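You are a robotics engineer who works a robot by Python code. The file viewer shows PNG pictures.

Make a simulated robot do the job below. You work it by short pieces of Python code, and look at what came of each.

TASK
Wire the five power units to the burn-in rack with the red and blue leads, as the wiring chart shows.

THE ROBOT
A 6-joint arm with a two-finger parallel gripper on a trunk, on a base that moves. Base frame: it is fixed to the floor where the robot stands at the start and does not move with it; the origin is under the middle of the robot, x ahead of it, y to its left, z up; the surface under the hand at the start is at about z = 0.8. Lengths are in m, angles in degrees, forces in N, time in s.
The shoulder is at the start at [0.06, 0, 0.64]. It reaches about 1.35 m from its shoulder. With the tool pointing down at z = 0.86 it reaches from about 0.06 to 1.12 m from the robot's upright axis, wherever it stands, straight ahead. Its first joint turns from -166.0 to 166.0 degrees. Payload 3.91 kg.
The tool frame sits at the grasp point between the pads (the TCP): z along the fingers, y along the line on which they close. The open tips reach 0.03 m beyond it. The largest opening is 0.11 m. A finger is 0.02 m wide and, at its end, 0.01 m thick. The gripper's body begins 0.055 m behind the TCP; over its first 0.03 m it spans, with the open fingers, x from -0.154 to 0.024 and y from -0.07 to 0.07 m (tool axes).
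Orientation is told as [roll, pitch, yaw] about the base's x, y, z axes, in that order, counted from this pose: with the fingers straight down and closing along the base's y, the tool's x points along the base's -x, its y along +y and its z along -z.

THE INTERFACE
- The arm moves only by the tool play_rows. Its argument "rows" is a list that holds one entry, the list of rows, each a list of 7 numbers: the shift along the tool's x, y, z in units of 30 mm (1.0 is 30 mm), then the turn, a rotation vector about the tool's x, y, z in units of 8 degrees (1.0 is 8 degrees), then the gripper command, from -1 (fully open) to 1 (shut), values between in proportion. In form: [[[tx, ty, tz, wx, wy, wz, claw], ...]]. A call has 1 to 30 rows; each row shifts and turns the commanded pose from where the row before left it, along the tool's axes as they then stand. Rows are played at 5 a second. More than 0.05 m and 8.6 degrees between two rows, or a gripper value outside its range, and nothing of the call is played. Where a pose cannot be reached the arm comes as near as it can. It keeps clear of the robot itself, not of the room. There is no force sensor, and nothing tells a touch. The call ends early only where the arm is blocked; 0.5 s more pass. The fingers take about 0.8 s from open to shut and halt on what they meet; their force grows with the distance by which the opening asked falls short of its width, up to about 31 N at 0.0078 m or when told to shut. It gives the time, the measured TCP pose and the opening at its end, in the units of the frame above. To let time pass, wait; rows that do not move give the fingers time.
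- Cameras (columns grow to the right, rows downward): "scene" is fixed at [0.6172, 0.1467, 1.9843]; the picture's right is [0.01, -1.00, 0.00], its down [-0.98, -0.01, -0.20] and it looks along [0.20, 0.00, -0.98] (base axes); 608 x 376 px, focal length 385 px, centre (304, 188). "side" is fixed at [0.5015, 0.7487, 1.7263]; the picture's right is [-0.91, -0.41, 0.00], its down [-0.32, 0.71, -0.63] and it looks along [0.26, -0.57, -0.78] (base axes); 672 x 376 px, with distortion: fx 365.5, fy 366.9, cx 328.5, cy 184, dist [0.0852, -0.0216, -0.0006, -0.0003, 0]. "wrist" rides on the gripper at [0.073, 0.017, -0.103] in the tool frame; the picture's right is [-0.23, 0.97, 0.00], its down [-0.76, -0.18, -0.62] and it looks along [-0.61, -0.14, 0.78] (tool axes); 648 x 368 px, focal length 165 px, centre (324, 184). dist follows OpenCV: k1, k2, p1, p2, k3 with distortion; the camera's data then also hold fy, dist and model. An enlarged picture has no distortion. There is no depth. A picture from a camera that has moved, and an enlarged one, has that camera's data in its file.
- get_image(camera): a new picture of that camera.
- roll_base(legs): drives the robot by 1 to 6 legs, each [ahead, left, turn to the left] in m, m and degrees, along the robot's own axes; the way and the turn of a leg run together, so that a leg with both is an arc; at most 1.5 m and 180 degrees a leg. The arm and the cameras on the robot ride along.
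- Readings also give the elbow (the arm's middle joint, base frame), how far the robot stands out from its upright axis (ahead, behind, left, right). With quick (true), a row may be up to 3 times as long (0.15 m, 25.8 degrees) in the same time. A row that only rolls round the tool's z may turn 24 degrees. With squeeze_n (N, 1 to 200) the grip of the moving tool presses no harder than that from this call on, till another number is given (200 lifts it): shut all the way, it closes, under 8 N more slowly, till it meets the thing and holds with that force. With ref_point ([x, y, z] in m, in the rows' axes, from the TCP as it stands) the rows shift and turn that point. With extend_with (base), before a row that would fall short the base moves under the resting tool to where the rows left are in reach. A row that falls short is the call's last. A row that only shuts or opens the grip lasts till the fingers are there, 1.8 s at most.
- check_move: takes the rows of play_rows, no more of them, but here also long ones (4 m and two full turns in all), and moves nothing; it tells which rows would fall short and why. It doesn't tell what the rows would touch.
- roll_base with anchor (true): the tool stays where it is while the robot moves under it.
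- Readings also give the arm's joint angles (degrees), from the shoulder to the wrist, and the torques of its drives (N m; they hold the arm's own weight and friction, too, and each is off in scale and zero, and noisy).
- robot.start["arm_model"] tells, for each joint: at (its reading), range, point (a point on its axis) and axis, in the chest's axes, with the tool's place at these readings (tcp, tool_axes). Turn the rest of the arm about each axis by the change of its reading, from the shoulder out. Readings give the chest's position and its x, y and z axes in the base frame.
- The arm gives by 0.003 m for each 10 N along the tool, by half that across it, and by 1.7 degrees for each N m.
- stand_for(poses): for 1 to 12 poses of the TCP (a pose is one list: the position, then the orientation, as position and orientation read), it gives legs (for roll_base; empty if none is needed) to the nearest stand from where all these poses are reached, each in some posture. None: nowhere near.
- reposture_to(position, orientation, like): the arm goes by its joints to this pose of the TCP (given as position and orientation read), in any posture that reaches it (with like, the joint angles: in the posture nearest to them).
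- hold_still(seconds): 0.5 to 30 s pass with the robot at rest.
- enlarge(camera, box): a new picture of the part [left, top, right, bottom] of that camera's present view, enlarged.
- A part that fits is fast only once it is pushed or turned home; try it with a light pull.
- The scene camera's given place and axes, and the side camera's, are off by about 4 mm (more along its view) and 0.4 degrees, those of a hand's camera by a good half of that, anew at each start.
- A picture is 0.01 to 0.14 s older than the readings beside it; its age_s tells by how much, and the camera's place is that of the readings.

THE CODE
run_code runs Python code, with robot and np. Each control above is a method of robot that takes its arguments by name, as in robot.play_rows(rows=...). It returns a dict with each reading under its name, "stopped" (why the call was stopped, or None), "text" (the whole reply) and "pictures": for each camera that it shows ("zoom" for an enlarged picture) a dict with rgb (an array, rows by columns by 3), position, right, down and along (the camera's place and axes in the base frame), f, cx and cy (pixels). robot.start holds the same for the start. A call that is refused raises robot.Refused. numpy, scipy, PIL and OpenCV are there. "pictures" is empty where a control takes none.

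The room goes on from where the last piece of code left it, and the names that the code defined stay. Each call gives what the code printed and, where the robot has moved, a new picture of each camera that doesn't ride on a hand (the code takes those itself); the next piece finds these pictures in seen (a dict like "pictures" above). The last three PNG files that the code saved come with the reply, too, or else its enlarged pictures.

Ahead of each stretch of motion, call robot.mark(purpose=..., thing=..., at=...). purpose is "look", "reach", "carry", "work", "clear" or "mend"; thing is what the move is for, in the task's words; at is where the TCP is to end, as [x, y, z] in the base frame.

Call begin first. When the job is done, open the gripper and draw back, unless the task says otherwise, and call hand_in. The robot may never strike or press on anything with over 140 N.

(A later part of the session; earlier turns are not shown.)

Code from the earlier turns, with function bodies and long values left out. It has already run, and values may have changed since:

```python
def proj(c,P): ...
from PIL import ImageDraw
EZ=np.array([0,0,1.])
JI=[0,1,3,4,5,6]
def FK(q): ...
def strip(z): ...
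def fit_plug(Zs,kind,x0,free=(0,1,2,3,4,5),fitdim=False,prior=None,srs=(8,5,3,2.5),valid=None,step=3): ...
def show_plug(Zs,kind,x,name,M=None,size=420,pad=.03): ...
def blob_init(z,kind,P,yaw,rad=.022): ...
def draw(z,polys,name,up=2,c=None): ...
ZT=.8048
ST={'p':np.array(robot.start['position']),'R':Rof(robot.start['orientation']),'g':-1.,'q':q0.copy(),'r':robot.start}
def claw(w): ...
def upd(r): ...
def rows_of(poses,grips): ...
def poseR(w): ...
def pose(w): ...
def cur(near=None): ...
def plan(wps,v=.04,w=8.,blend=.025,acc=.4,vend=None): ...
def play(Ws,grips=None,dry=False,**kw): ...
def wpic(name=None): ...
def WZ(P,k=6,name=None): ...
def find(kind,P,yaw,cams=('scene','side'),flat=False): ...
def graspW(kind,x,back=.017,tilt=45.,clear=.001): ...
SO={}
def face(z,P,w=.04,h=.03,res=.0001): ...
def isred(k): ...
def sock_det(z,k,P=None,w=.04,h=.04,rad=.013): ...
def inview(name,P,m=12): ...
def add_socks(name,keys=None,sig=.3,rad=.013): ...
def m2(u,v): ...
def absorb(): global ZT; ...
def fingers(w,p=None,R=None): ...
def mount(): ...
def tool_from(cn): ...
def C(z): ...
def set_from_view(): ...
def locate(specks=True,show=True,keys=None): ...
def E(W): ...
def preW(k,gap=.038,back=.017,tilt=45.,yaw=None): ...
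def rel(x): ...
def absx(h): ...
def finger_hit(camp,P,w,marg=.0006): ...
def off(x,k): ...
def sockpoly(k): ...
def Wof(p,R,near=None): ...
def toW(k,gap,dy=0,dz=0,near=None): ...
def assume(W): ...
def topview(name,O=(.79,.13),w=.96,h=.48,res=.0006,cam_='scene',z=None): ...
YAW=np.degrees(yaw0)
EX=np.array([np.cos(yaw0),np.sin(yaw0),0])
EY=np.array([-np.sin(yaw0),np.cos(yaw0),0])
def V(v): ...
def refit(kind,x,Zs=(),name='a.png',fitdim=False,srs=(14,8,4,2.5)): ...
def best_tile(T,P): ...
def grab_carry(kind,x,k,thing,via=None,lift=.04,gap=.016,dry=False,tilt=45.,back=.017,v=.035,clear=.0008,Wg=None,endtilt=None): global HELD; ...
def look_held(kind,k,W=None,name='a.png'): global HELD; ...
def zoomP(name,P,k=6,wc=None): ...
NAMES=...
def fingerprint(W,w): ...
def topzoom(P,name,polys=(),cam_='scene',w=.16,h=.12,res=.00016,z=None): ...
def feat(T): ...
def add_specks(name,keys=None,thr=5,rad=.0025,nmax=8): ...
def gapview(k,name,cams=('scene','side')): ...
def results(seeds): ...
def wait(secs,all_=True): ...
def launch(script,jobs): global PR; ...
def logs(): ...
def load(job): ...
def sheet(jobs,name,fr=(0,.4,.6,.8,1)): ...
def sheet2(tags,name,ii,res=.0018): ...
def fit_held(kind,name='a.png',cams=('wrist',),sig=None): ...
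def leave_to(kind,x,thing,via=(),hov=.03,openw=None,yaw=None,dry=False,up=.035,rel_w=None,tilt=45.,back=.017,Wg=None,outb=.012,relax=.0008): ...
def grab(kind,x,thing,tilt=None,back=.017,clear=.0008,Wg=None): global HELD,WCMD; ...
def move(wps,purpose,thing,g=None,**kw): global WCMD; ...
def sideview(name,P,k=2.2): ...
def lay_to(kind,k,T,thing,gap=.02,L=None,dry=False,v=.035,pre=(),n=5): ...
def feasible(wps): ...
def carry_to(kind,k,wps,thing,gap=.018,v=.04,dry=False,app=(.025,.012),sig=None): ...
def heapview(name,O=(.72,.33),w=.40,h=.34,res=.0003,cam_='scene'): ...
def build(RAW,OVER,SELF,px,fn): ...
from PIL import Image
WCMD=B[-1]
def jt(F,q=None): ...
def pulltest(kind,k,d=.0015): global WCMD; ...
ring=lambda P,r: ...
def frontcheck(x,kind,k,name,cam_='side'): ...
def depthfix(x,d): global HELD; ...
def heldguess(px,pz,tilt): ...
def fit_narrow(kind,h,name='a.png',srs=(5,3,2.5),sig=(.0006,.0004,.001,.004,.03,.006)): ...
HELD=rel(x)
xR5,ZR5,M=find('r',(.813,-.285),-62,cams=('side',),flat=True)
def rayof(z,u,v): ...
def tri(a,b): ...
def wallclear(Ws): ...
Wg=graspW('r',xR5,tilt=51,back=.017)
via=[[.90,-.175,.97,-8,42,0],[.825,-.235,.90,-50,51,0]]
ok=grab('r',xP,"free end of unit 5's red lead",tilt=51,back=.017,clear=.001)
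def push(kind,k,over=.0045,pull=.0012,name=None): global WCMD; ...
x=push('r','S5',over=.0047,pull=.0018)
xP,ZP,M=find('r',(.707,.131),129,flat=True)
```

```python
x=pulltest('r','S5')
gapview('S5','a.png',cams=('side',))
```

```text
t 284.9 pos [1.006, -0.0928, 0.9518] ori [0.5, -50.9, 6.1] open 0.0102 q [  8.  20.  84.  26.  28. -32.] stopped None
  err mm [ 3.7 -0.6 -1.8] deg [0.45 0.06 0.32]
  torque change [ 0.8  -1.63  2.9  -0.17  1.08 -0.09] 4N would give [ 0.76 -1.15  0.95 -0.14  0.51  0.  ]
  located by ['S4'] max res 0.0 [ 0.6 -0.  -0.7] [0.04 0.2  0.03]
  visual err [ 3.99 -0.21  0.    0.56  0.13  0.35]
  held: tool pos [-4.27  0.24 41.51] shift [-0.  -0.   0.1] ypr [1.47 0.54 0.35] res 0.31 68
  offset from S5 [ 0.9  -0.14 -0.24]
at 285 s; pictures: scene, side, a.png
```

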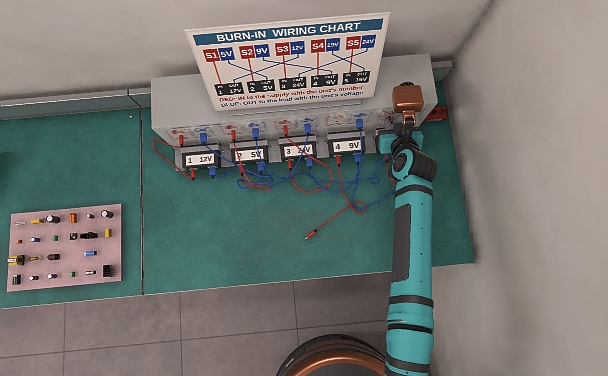

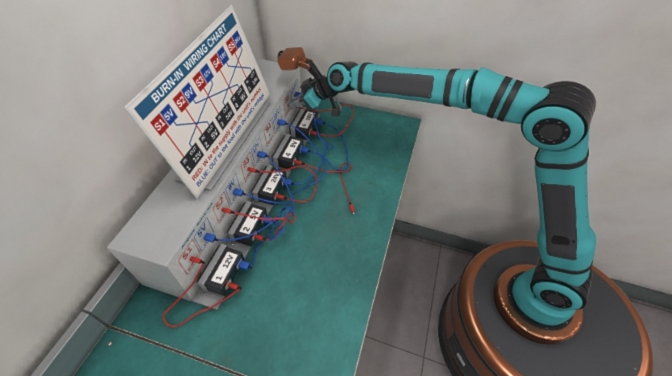

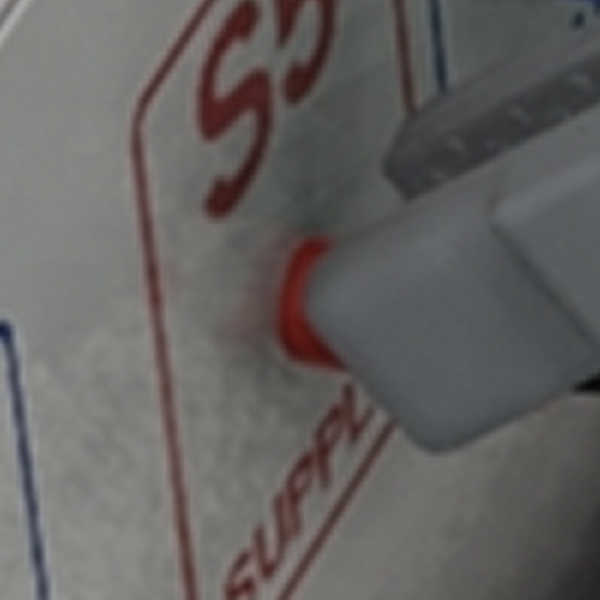

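```python
via=[[.885,-.04,.985,35,48,0],[.74,.09,.90,110,45,0]]
leave_to('r',xP,"free end of unit 4's red lead",via=via,up=.025,outb=.03,relax=.003,back=.018,rel_w=.024)
xP=refit('r',xP,ZP)
gapview('S5','b.png')
```

```text
t 286.0 pos [1.0053, -0.0942, 0.953] ori [0.0, -50.4, 6.5] open 0.0245 q [  8.  20.  84.  24.  28. -31.] stopped None
  err mm [-0.2 -2.5 -0.7] deg [ 0.46 -0.44  0.  ]
t 290.7 pos [0.7187, 0.1139, 0.8627] ori [0.0, -45.4, 129.2] open 0.0245 q [   0.   18.   96.   34.   97. -134.] stopped None
  err mm [-2.  -2.9  2.6] deg [0.29 0.4  0.  ]
  located by ['t_z4', 't_z26', 't_k', 't_z16', 't_z12', 't_z25', 't_z2', 't_z28'] max res 0.6 [ 0.5 -0.4  0.6] [-0.05  0.01 -0.1 ]
  visual err [-2.75 -3.06  3.37  0.21  0.27 -0.08]
  plug [0.7005 0.142  0.807 ] [128.9   0.6   0. ] moved [0.2 0.  0.2] res 0.25 202
at 291 s; pictures: scene, side, a.png, b.png
```

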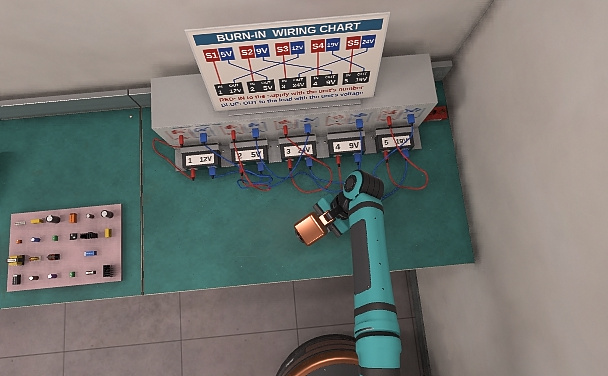

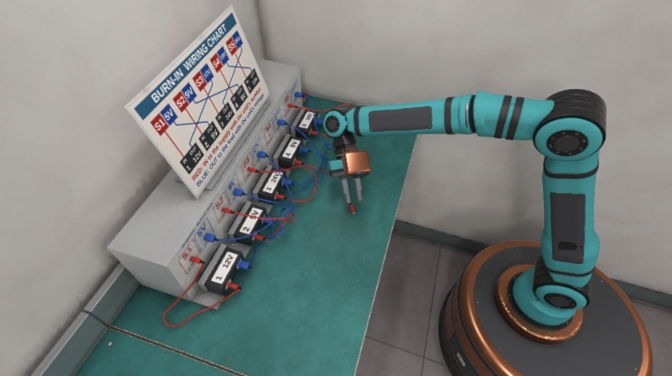

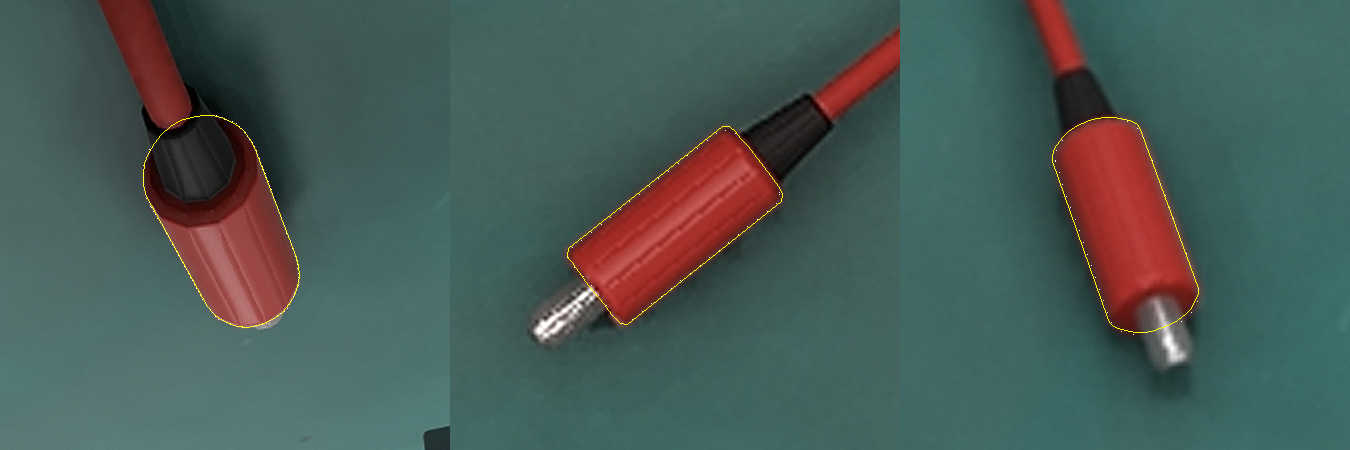

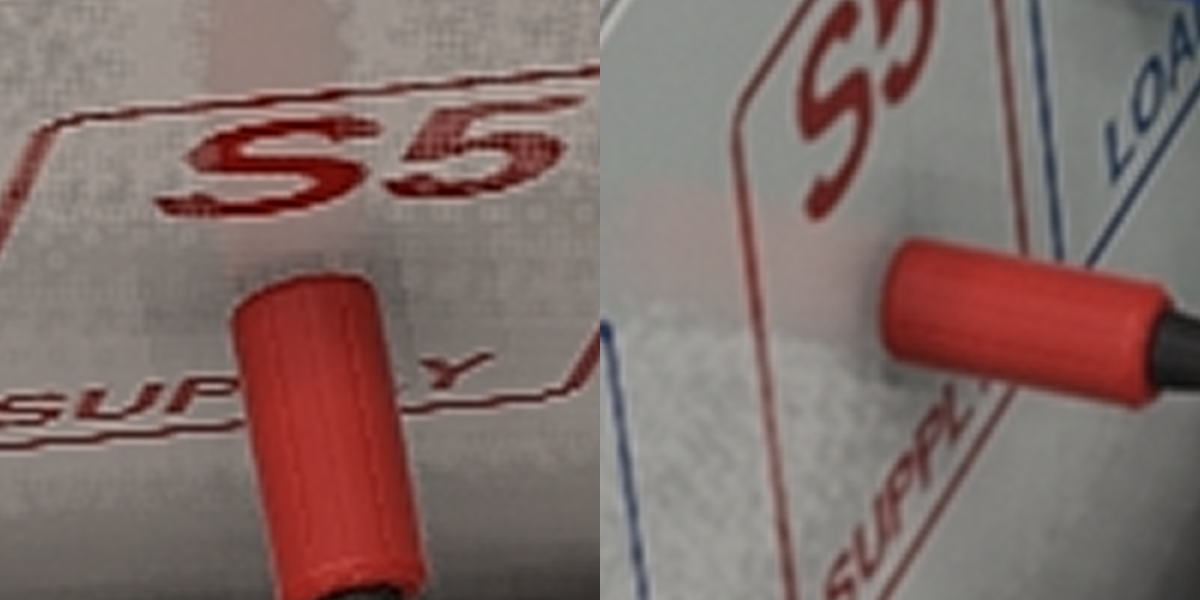

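```python
xP[4]=0; xP[2]=ZT+.0059
ok=grab('r',xP,"free end of unit 4's red lead",tilt=45.7,back=.018,clear=.001)
if ok:
    H0=HELD
    x=carry_to('r','S4',[WCMD+V(EZ*.04),[.77,.10,.935,75,45.7,0],[.89,.06,.97,13,45.7,0]],"unit 4's red lead to S4",gap=.02)
    frontcheck(x,'r','S4','b.png')
    z=WZ(SO['S4'],5); draw(z,[sockpoly('S4')],'c.png')
```

```text
t 292.3 pos [0.7203, 0.1143, 0.8302] ori [0.6, -45.7, 128.3] open 0.0107 q [   0.   19.   98.   34.   95. -136.] stopped None
  err mm [-0.7 -2.5  0.2] deg [-0.15  0.    0.42]
t 296.8 pos [0.9742, 0.0548, 0.9521] ori [0.0, -45.5, 6.1] open 0.0106 q [-3. 18. 87.  5. 30. -6.] stopped None
  err mm [ 1.9 -0.6 -2.1] deg [ 0.05 -0.2   0.  ]
  located by [] max res None [0. 0. 0.] [0. 0. 0.]
  visual err [ 1.66 -0.57 -1.26 -0.06 -0.19  0.04]
  held: tool pos [-6.87  0.48 38.89] shift [-0.8  0.2 -0.5] ypr [1.38 0.72 0.04] res 0.33 57
  offset from S4 [-18.19  -0.59  -0.36]
at 297 s; pictures: scene, side, a.png, b.png, c.png
```

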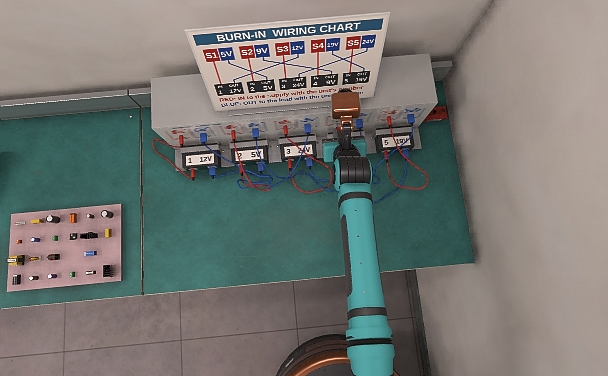

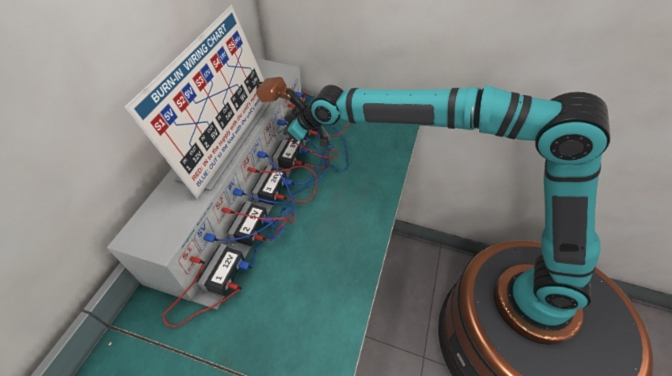

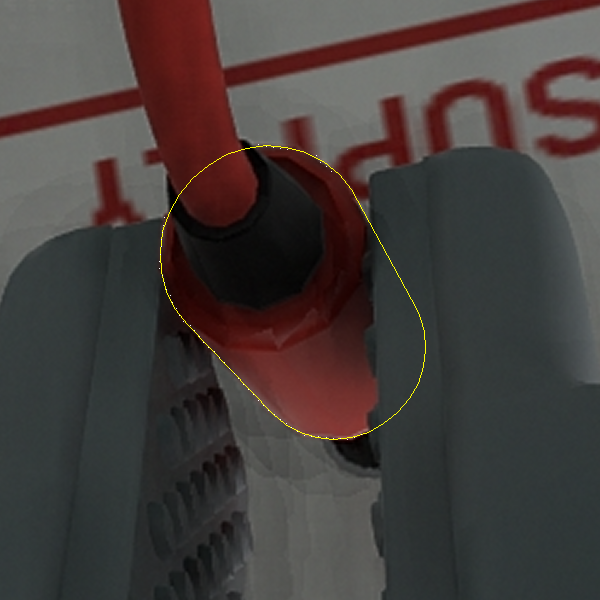

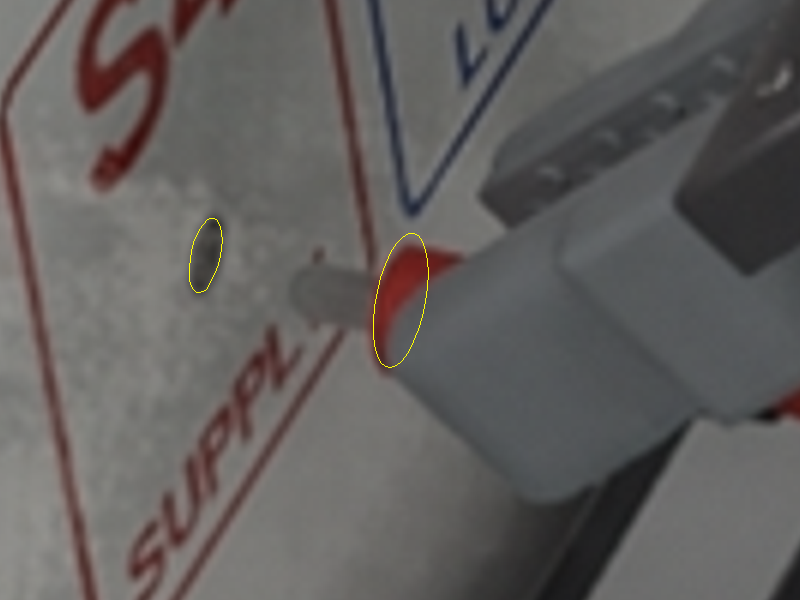

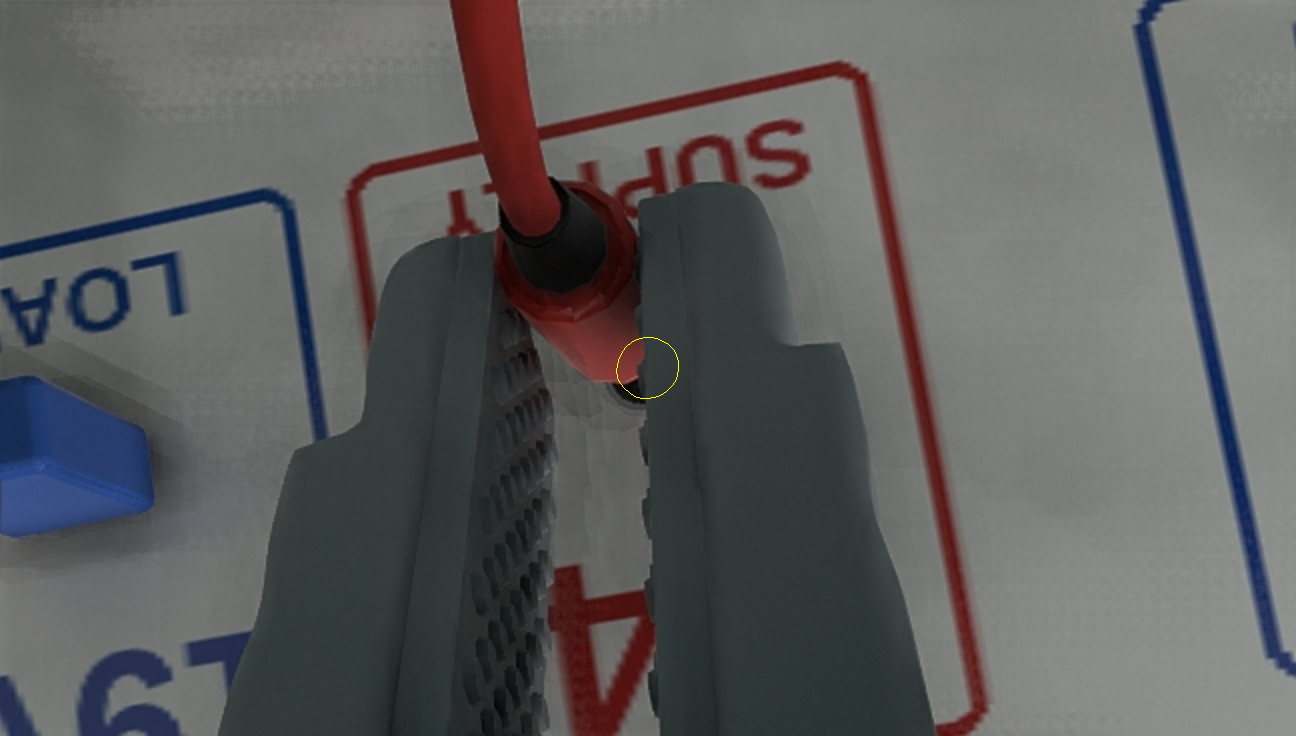

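```python
ST['p']=ST['p']+EY*.00064-EZ*.0004
print(off(absx(HELD),'S4'))
x=push('r','S4',over=.0048,pull=.0025)
print(jt(-EX*4).round(2))
gapview('S4','a.png',cams=('side',))
```

```text
[-18.19   0.05  -0.76]
t 299.2 pos [0.991, 0.0571, 0.9514] ori [-0.2, -46.5, 4.6] open 0.01 q [-3. 19. 85.  2. 29. -2.] stopped None
  err mm [ 1.9 -0.9 -1.4] deg [-0.16  0.26 -0.14]
  torque change [-0.57 -0.16 -0.09  0.54  0.11  1.36 -0.05]
  located by [] max res None [0. 0. 0.] [0. 0. 0.]
  visual err [ 2.55  0.17 -0.97 -0.05  0.31 -0.12]
  held: tool pos [-7.27  0.52 38.67] shift [-0.4  0.  -0.2] ypr [ 0.01 -1.77 -0.12] res 0.29 66
  offset from S4 [ 0.16 -0.07 -0.42]
[ 0.16 -1.17  1.01 -0.02  0.66  0.  ]
at 299 s; pictures: scene, side, a.png
```

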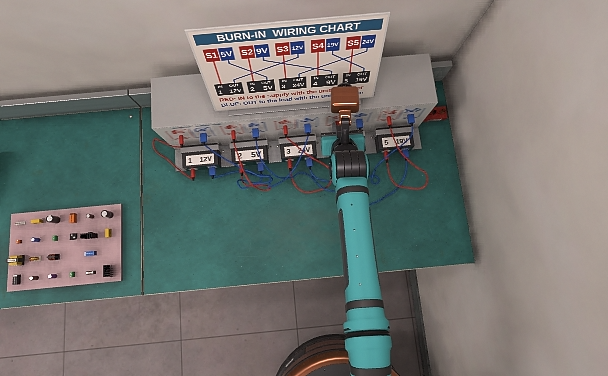

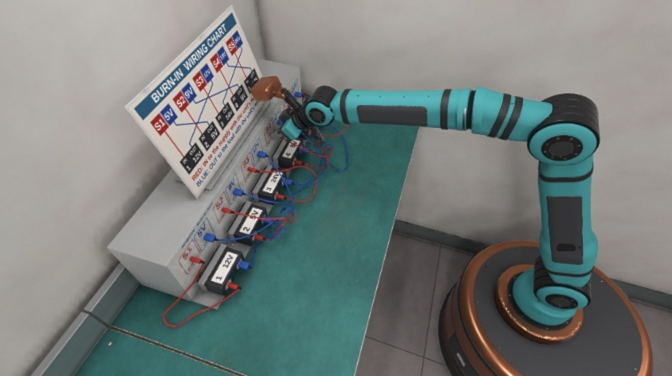

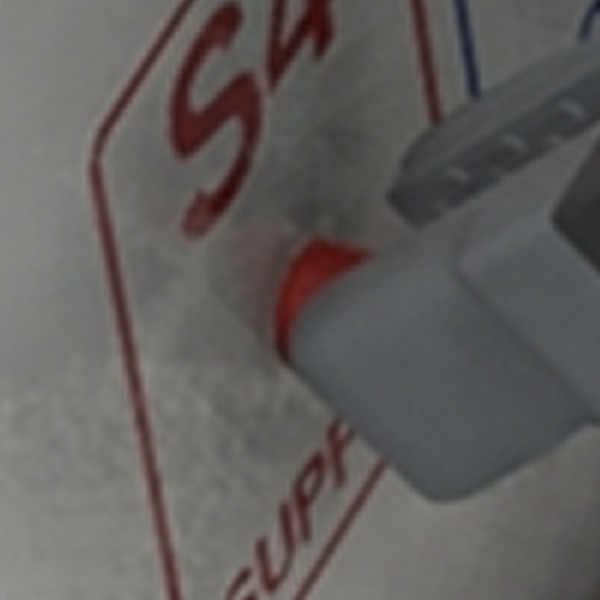

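```python
assume(WCMD); W0=WCMD+V(EX*.0022); W1=W0+V(EZ*.025-EX*.03); We=np.array([.66,.05,1.02,5,46,0])
robot.mark(purpose='clear',thing='wired rack and units',at=[float(v) for v in pose(We)[0]])
play([W0,W0],[1.,claw(.024)]); assume(W0)
Ws=plan([W1,We],v=.045); play(Ws,[claw(.024) if i<3 else -1. for i in range(len(Ws))]); WCMD=We
wpic('c.png')
def sheet(cam_,keys,name,r=60,size=300):
    ims=[]
    for k in keys:
        z=zoomP(cam_,SO[k],wc=ST['wc']); c=C(z); u,v=proj(c,SO[k]-EX*.008); I=Image.fromarray(z['rgb']).transform((size,size),Image.EXTENT,(u-r,v-r,u+r,v+r),Image.BICUBIC); ImageDraw.Draw(I).text((4,4),k,fill=(255,255,0)); ims.append(np.array(I))
    Image.fromarray(np.concatenate([np.concatenate(ims[i:i+5],1) for i in range(0,len(ims),5)],0)).save(name)
KEYS=[p+str(i) for p in('S','L','IN','OUT') for i in range(1,6)]
sheet('scene',KEYS,'a.png',r=50,size=280); sheet('side',KEYS,'b.png',r=50,size=280)
```

```text
t 299.8 pos [0.9909, 0.0572, 0.9529] ori [0.0, -46.1, 4.6] open 0.0242 q [-3. 19. 85.  2. 30. -2.] stopped None
  err mm [-0.5 -0.9 -0. ] deg [-0.02 -0.14  0.  ]
t 302.4 pos [0.6438, 0.0469, 1.0417] ori [-0.1, -46.3, 5.2] open 0.11 q [ -4. -15. 114.   1.  35.  -1.] stopped None
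  err mm [-1.6 -1.8 -1.4] deg [ 0.13  0.3  -0.07]
at 302 s; pictures: scene, side, c.png, a.png, b.png
```

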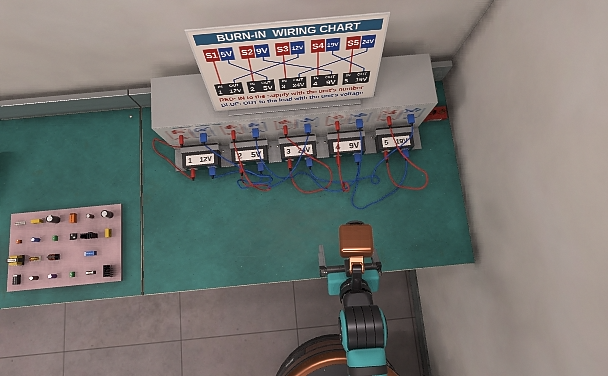

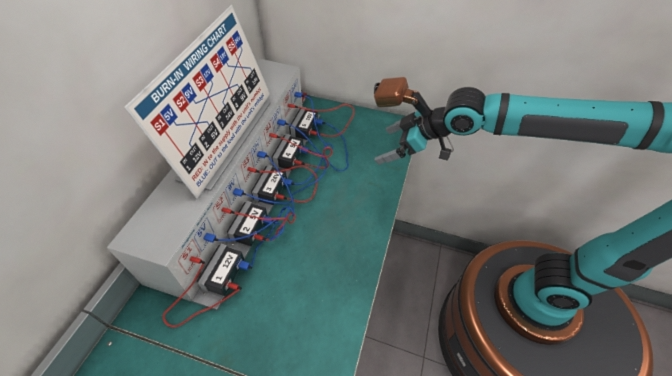

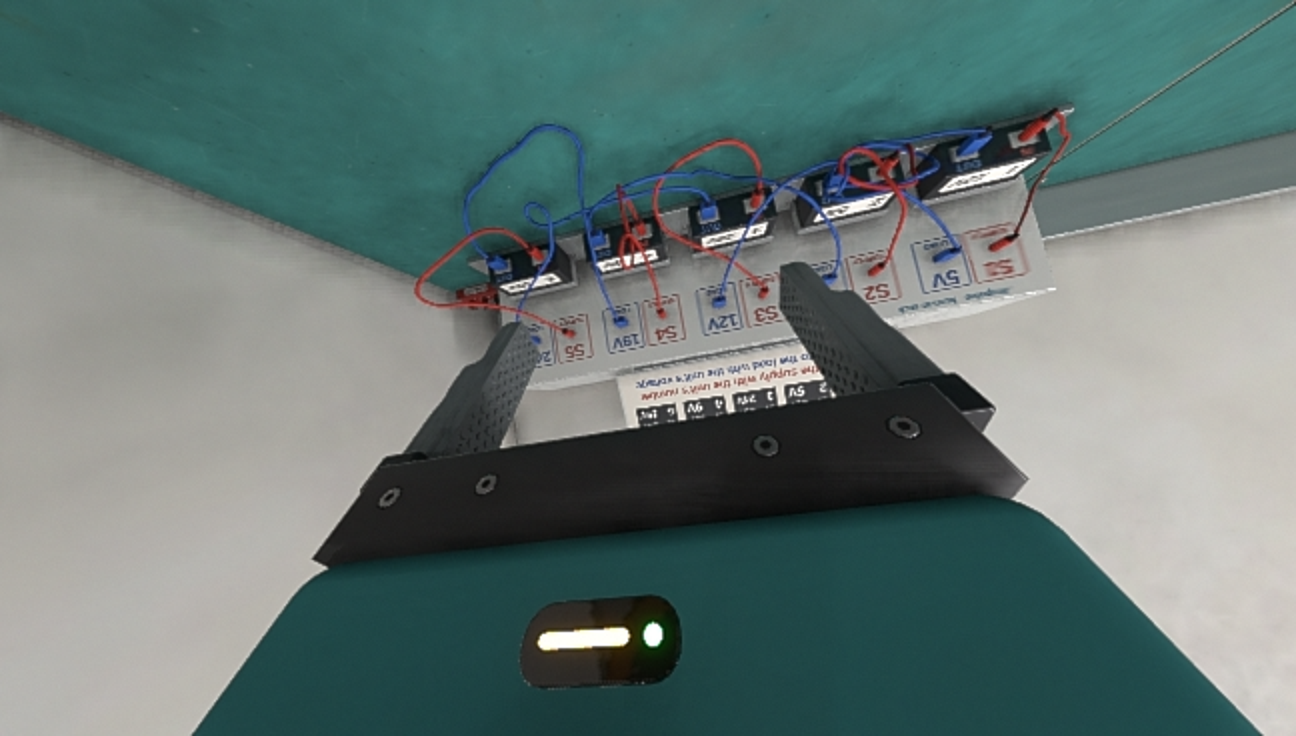

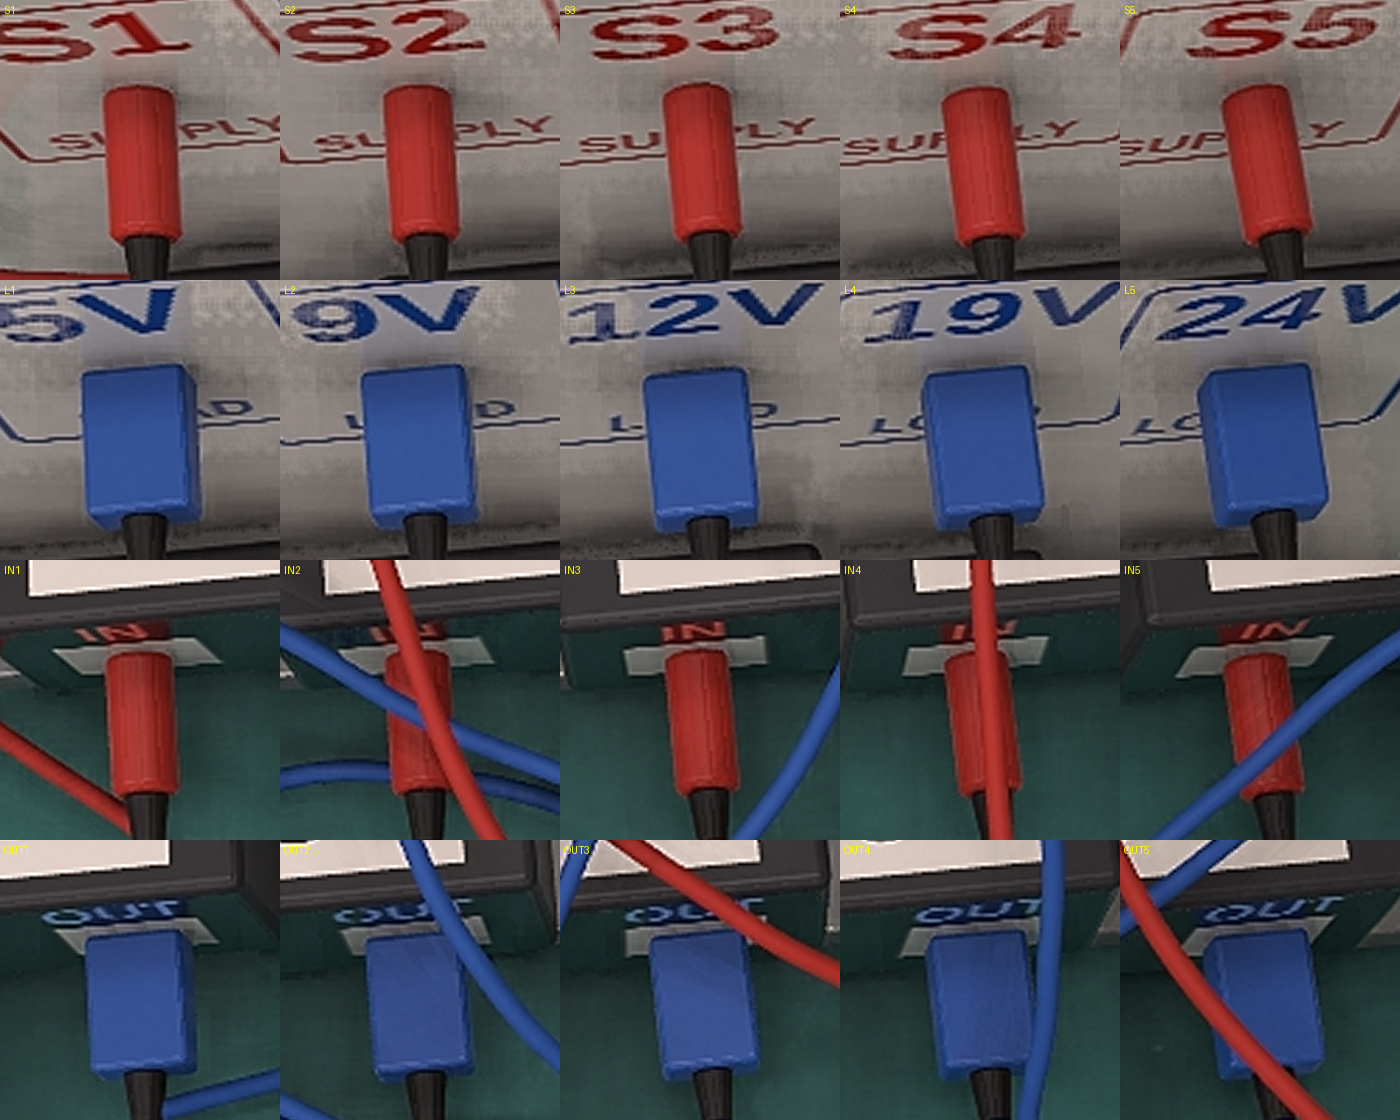

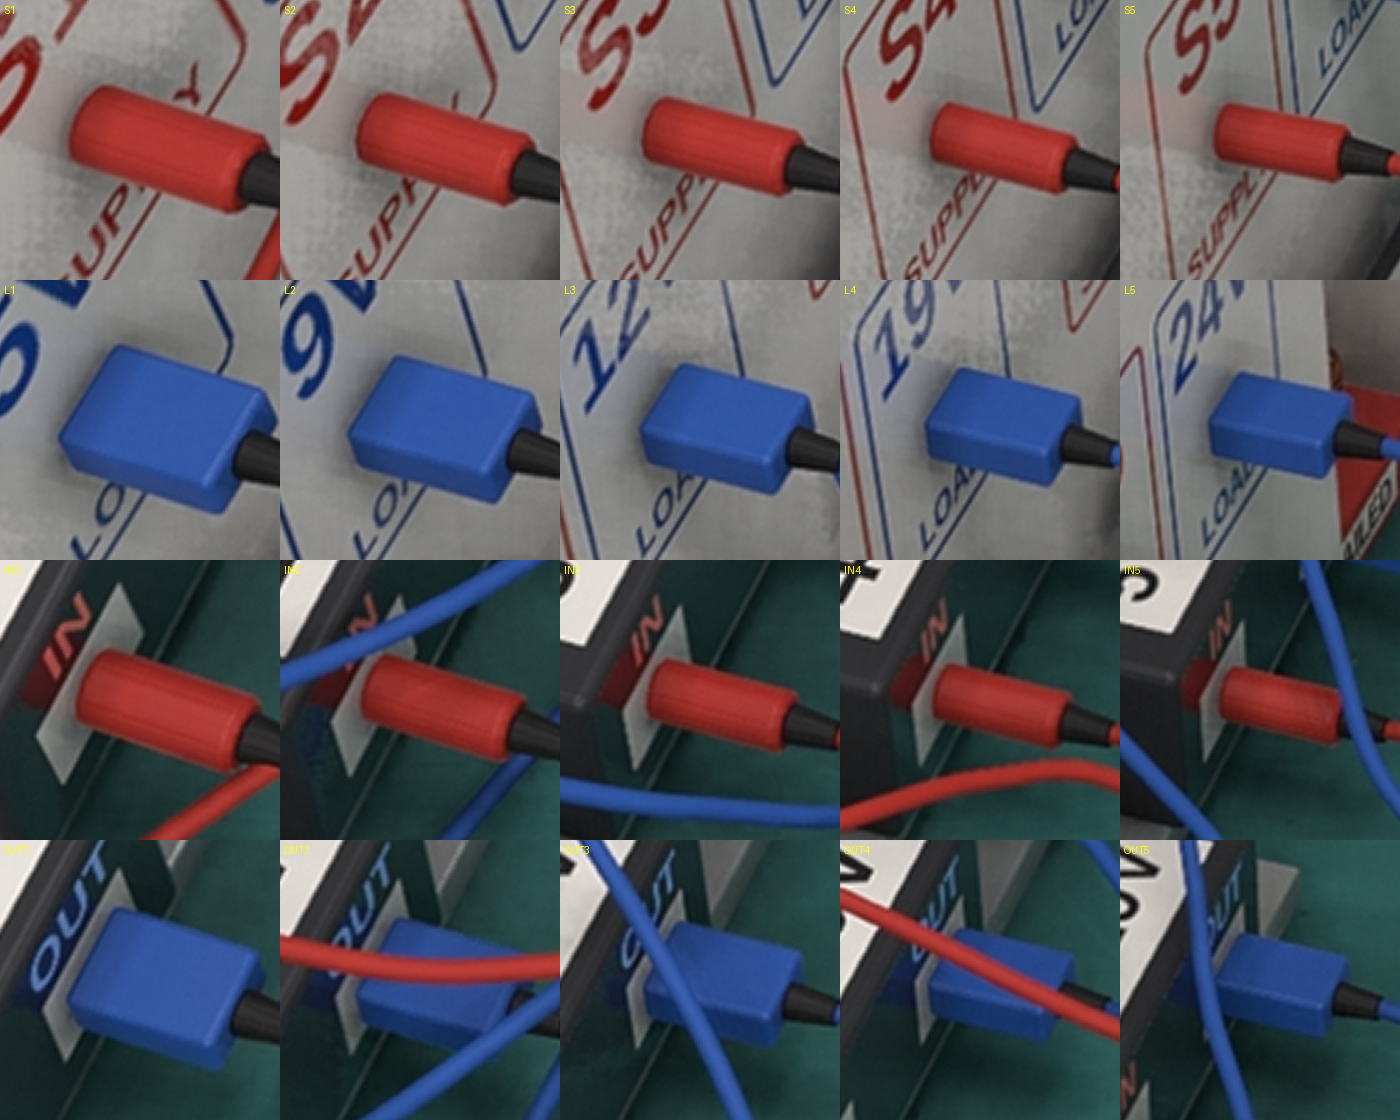

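```python
res={}
for k in KEYS:
    kind='r' if isred(k) else 'b'; x0=np.r_[SO[k],np.radians(YAW),0,0]
    Zs=[zoomP(n,SO[k]-EX*.012,wc=ST['wc']) for n in('scene','side')]
    try:
        y,d,e,n,M=fit_plug(Zs,kind,x0,prior=(x0,np.array([.002,.0005,.0005,.03,.03,.03])),srs=(4,3,2.5)); res[k]=y
        print(k,off(y,k),(np.degrees(y[3:])-[YAW,0,0]).round(1),round(e,2),n)
    except Exception as ex: print(k,'fail',ex)
ims=[]
for cam_ in('scene','side'):
    row=[]
    for k in('L2','L3','L4'):
        z=zoomP(cam_,SO[k],wc=ST['wc']); u,v=proj(C(z),SO[k]); row.append(np.array(Image.fromarray(z['rgb']).transform((450,450),Image.EXTENT,(u-28,v-28,u+28,v+28),Image.BICUBIC)))
    ims.append(np.concatenate(row,1))
Image.fromarray(np.concatenate(ims,0)).save('a.png')
heapview('b.png',O=(.93,.30),w=.36,h=.26,res=.00028,cam_='scene')
heapview('c.png',O=(.94,-.02),w=.42,h=.32,res=.00032,cam_='scene')
```

```text
S1 [-0.03 -0.04 -0.13] [ 0.5 -0.6  0. ] 0.24 104
S2 [ 0.08 -0.01 -0.17] [-0.2 -0.3  0. ] 0.29 96
S3 [ 0.13 -0.04 -0.19] [-0.1  0.3  0. ] 0.37 92
S4 [-0.21 -0.08 -0.3 ] [-0.1 -0.6  0. ] 0.36 89
S5 [-0.18 -0.16  0.02] [1.4 1.1 0. ] 0.31 87
L1 [-0.09  0.   -0.18] [-0.  0. -0.] 0.13 124
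L2 [-0.3   0.55  0.28] [ 0.3 -0.1  2.6] 0.13 116
L3 [-1.01  0.27  0.06] [-0.5  0.5  0.1] 0.12 111
L4 [-0.36  0.08 -0.24] [-0.3 -0.6 -0.7] 0.18 106
L5 [-0.14  0.18  0.13] [-0.8  0.8  0.2] 0.17 103
IN1 [-0.06  0.04 -0.51] [ 0.5 -0.7  0. ] 0.15 97
IN2 [0.2  0.08 0.01] [-0.1 -0.1  0. ] 0.17 85
IN3 [-0.01  0.    0.06] [0.1 0.6 0. ] 0.25 88
IN4 [-0.01 -0.05  0.04] [-0.   0.2  0. ] 0.22 82
IN5 [-0.61 -0.02  0.01] [-0.1 -0.2  0. ] 0.26 78
OUT1 [-0.13 -0.07  0.12] [ 0.1  0.1 -0.3] 0.07 116
OUT2 [-0.43  0.51  0.12] [0.3 0.2 1.2] 0.13 96
OUT3 [-0.05 -0.16  0.01] [0.9 0.1 0.4] 0.07 100
OUT4 [-0.32  0.04  0.14] [-0.4  1.  -0.6] 0.13 90
OUT5 [-0.15  0.02  0.08] [-0.6  0.2 -0.5] 0.08 87
at 302 s; pictures: a.png, b.png, c.png
```

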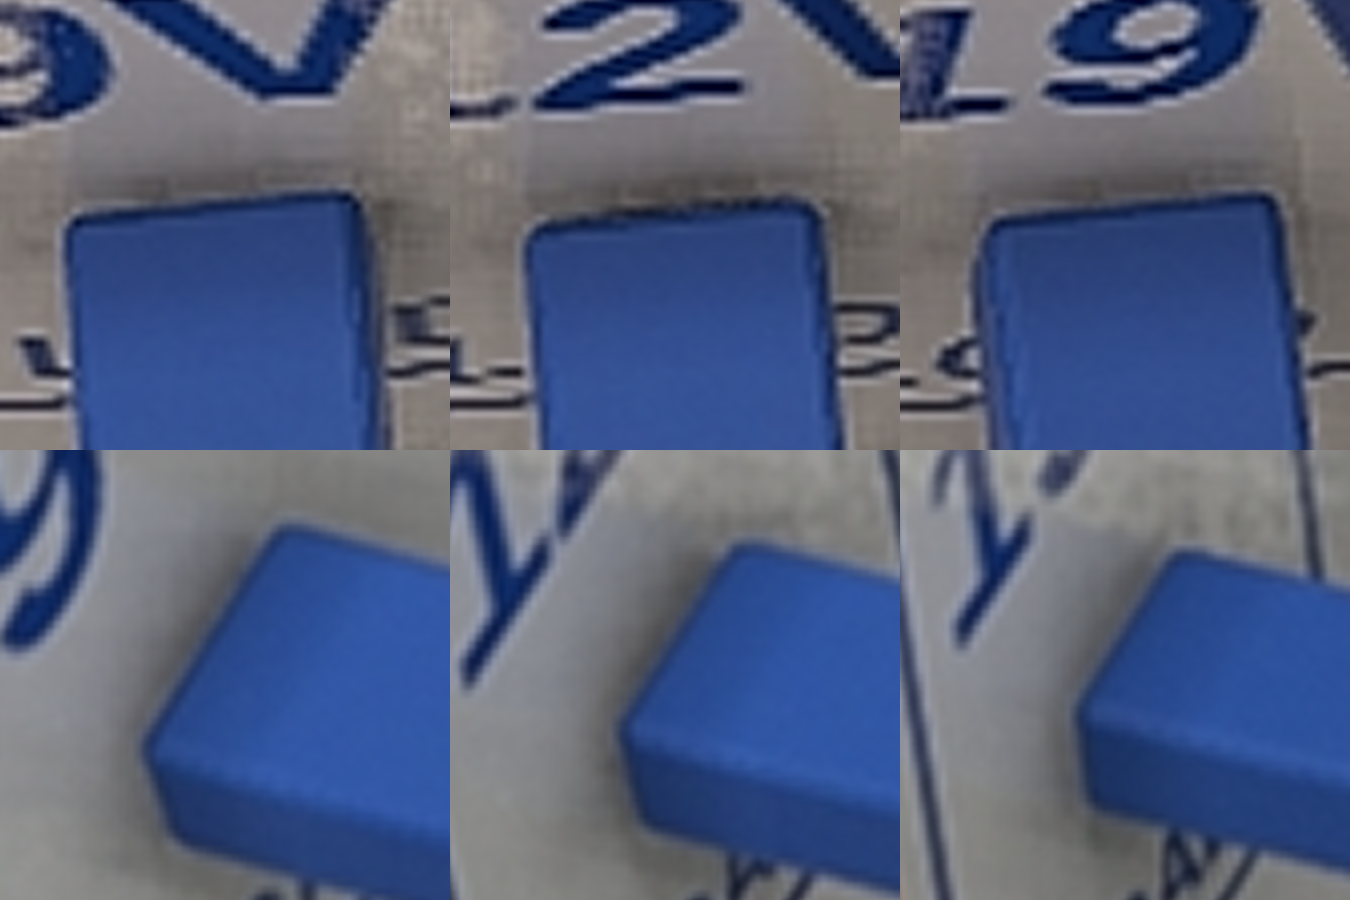

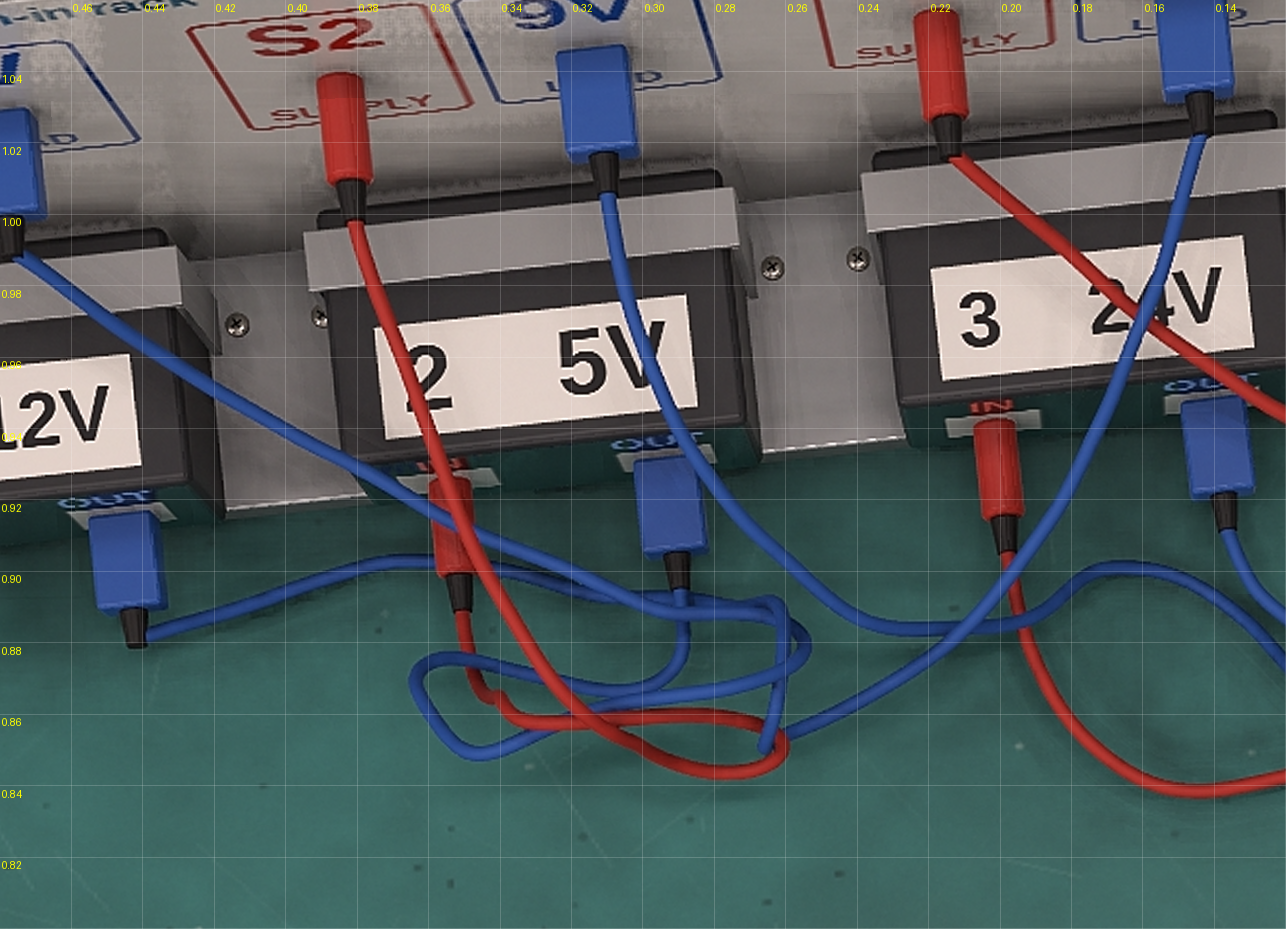

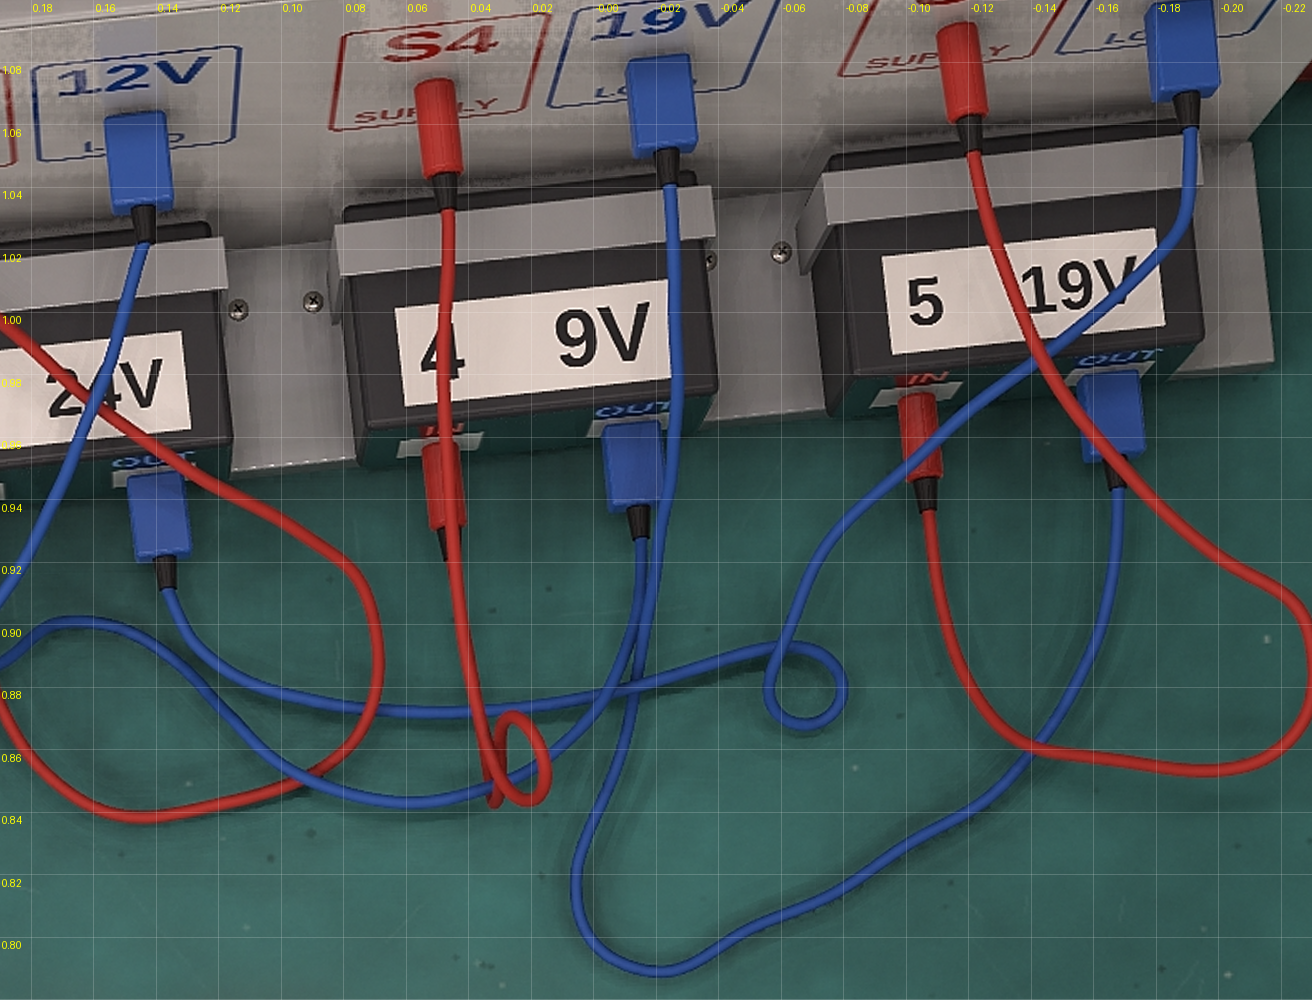

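```python
xL=res['L3'].copy(); HELD=heldguess(-6.0,40.0,45.5); Wg=toW('L3',.001); print(Wg)
Wh=Wg+V(EZ*.022-EX*.028)
locate(specks=True)
Ws=plan([Wh+V(EZ*.02-EX*.05),Wh],v=.045)
robot.mark(purpose='mend',thing='blue plug in the 12 V load socket, 1 mm proud',at=[float(v) for v in pose(Wg)[0]])
play(Ws,claw(.029)); WCMD=Wh
locate(specks=False); print('err',E(Wh))
z=WZ(xL[:3]-EX*.012); y,d,e,n,M=fit_plug([z],'b',xL,srs=(14,8,4,2.5),prior=(xL,np.array([.0007,.002,.002,.01,.01,.01])))
print('plug seen shifted by',((y-xL)[:3]*1e3).round(2),e,n); show_plug([z],'b',y,'a.png',M,size=600,pad=.03)
```

```text
[ 0.996   0.1444  0.9314  6.051  45.5     0.    ]
  located by ['t_z7', 't_z29', 't_z4', 't_o', 't_z26', 't_n', 't_z22', 't_k'] max res 0.2 [-0.2 -0.3 -0. ] [ 0.09 -0.1  -0.05]
t 304.7 pos [0.952, 0.1399, 0.9753] ori [-0.4, -45.3, 6.4] open 0.0286 q [-10.  16.  86.  -5.  32.   6.] stopped None
  err mm [-2.  -0.1 -1.5] deg [ 0.06 -0.2  -0.28]
  located by [] max res None [0. 0. 0.] [0. 0. 0.]
err [-0.78  0.29 -2.02 -0.03 -0.13 -0.25]
plug seen shifted by [ 0.97 -0.03 -0.01] 0.135991001155901 119
at 305 s; pictures: scene, side, a.png
```

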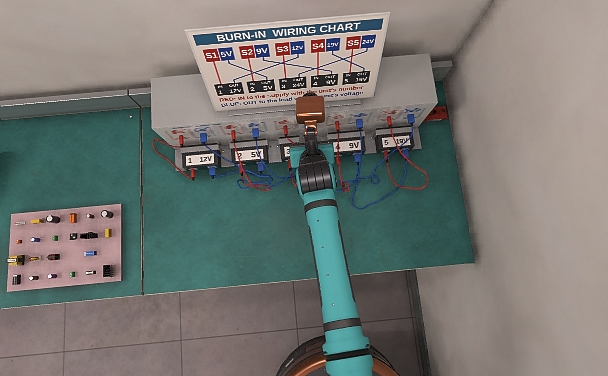

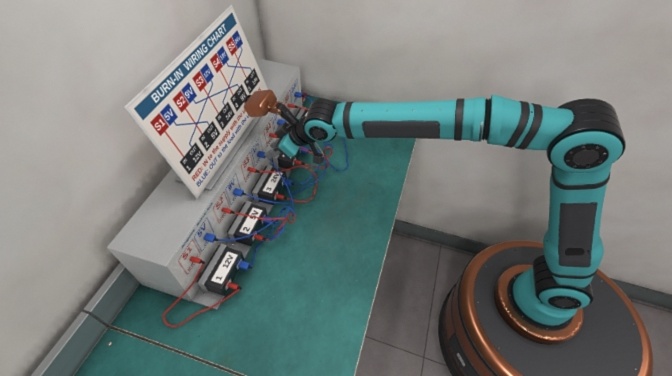

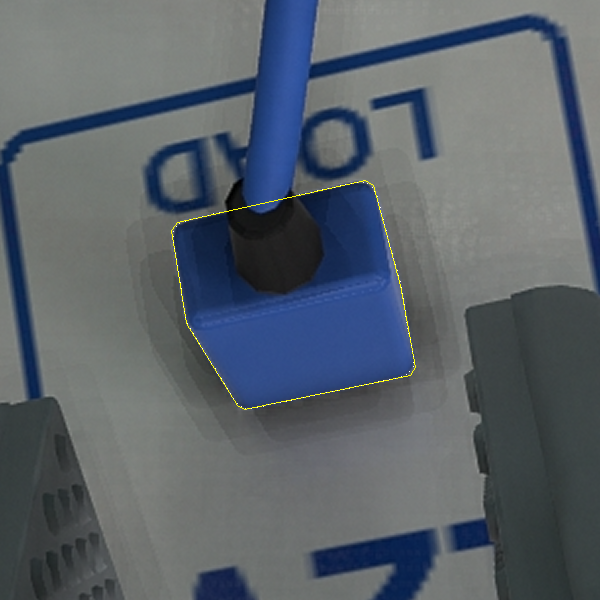

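```python
A=plan([Wg],v=.02)
r=play(np.r_[A,[Wg],[Wg]],[ST['g']]*(len(A)+1)+[1.]); assume(Wg); tq0=np.array(r['joint torques'])
r=play(np.array([Wg+V(EX*d) for d in(.002,.004,.005,.005)]),1.); WCMD=Wg+V(EX*.005)
print('push torque',(np.array(r['joint torques'])-tq0)[JI].round(2),'10N would give',jt(EX*10).round(2))
def sidepos(k):
    z=zoomP('side',SO[k],wc=ST['wc']); u,v=proj(C(z),SO[k]); return np.array(Image.fromarray(z['rgb']).transform((450,450),Image.EXTENT,(u-28,v-28,u+28,v+28),Image.BICUBIC))
im1=sidepos('L3'); Image.fromarray(np.concatenate([ims[1][:,450:900],im1],1)).save('a.png')
```

```text
t 306.3 pos [0.9814, 0.1434, 0.9549] ori [-0.1, -45.5, 6.1] open 0.017 q [-9. 19. 84. -4. 31.  6.] stopped None
  err mm [-0.3  0.5  0.2] deg [-0.02  0.   -0.07]
t 307.4 pos [0.9825, 0.1432, 0.9554] ori [-0.2, -44.6, 6.4] open 0.0171 q [-9. 20. 83. -4. 32.  6.] stopped None
  err mm [-4.6 -0.2  0.5] deg [ 0.21 -0.9  -0.14]
push torque [ 0.31  2.88 -5.22 -0.05 -2.86 -0.07] 10N would give [ 0.44  2.93 -2.48 -0.1  -1.7  -0.  ]
at 307 s; pictures: scene, side, a.png
```

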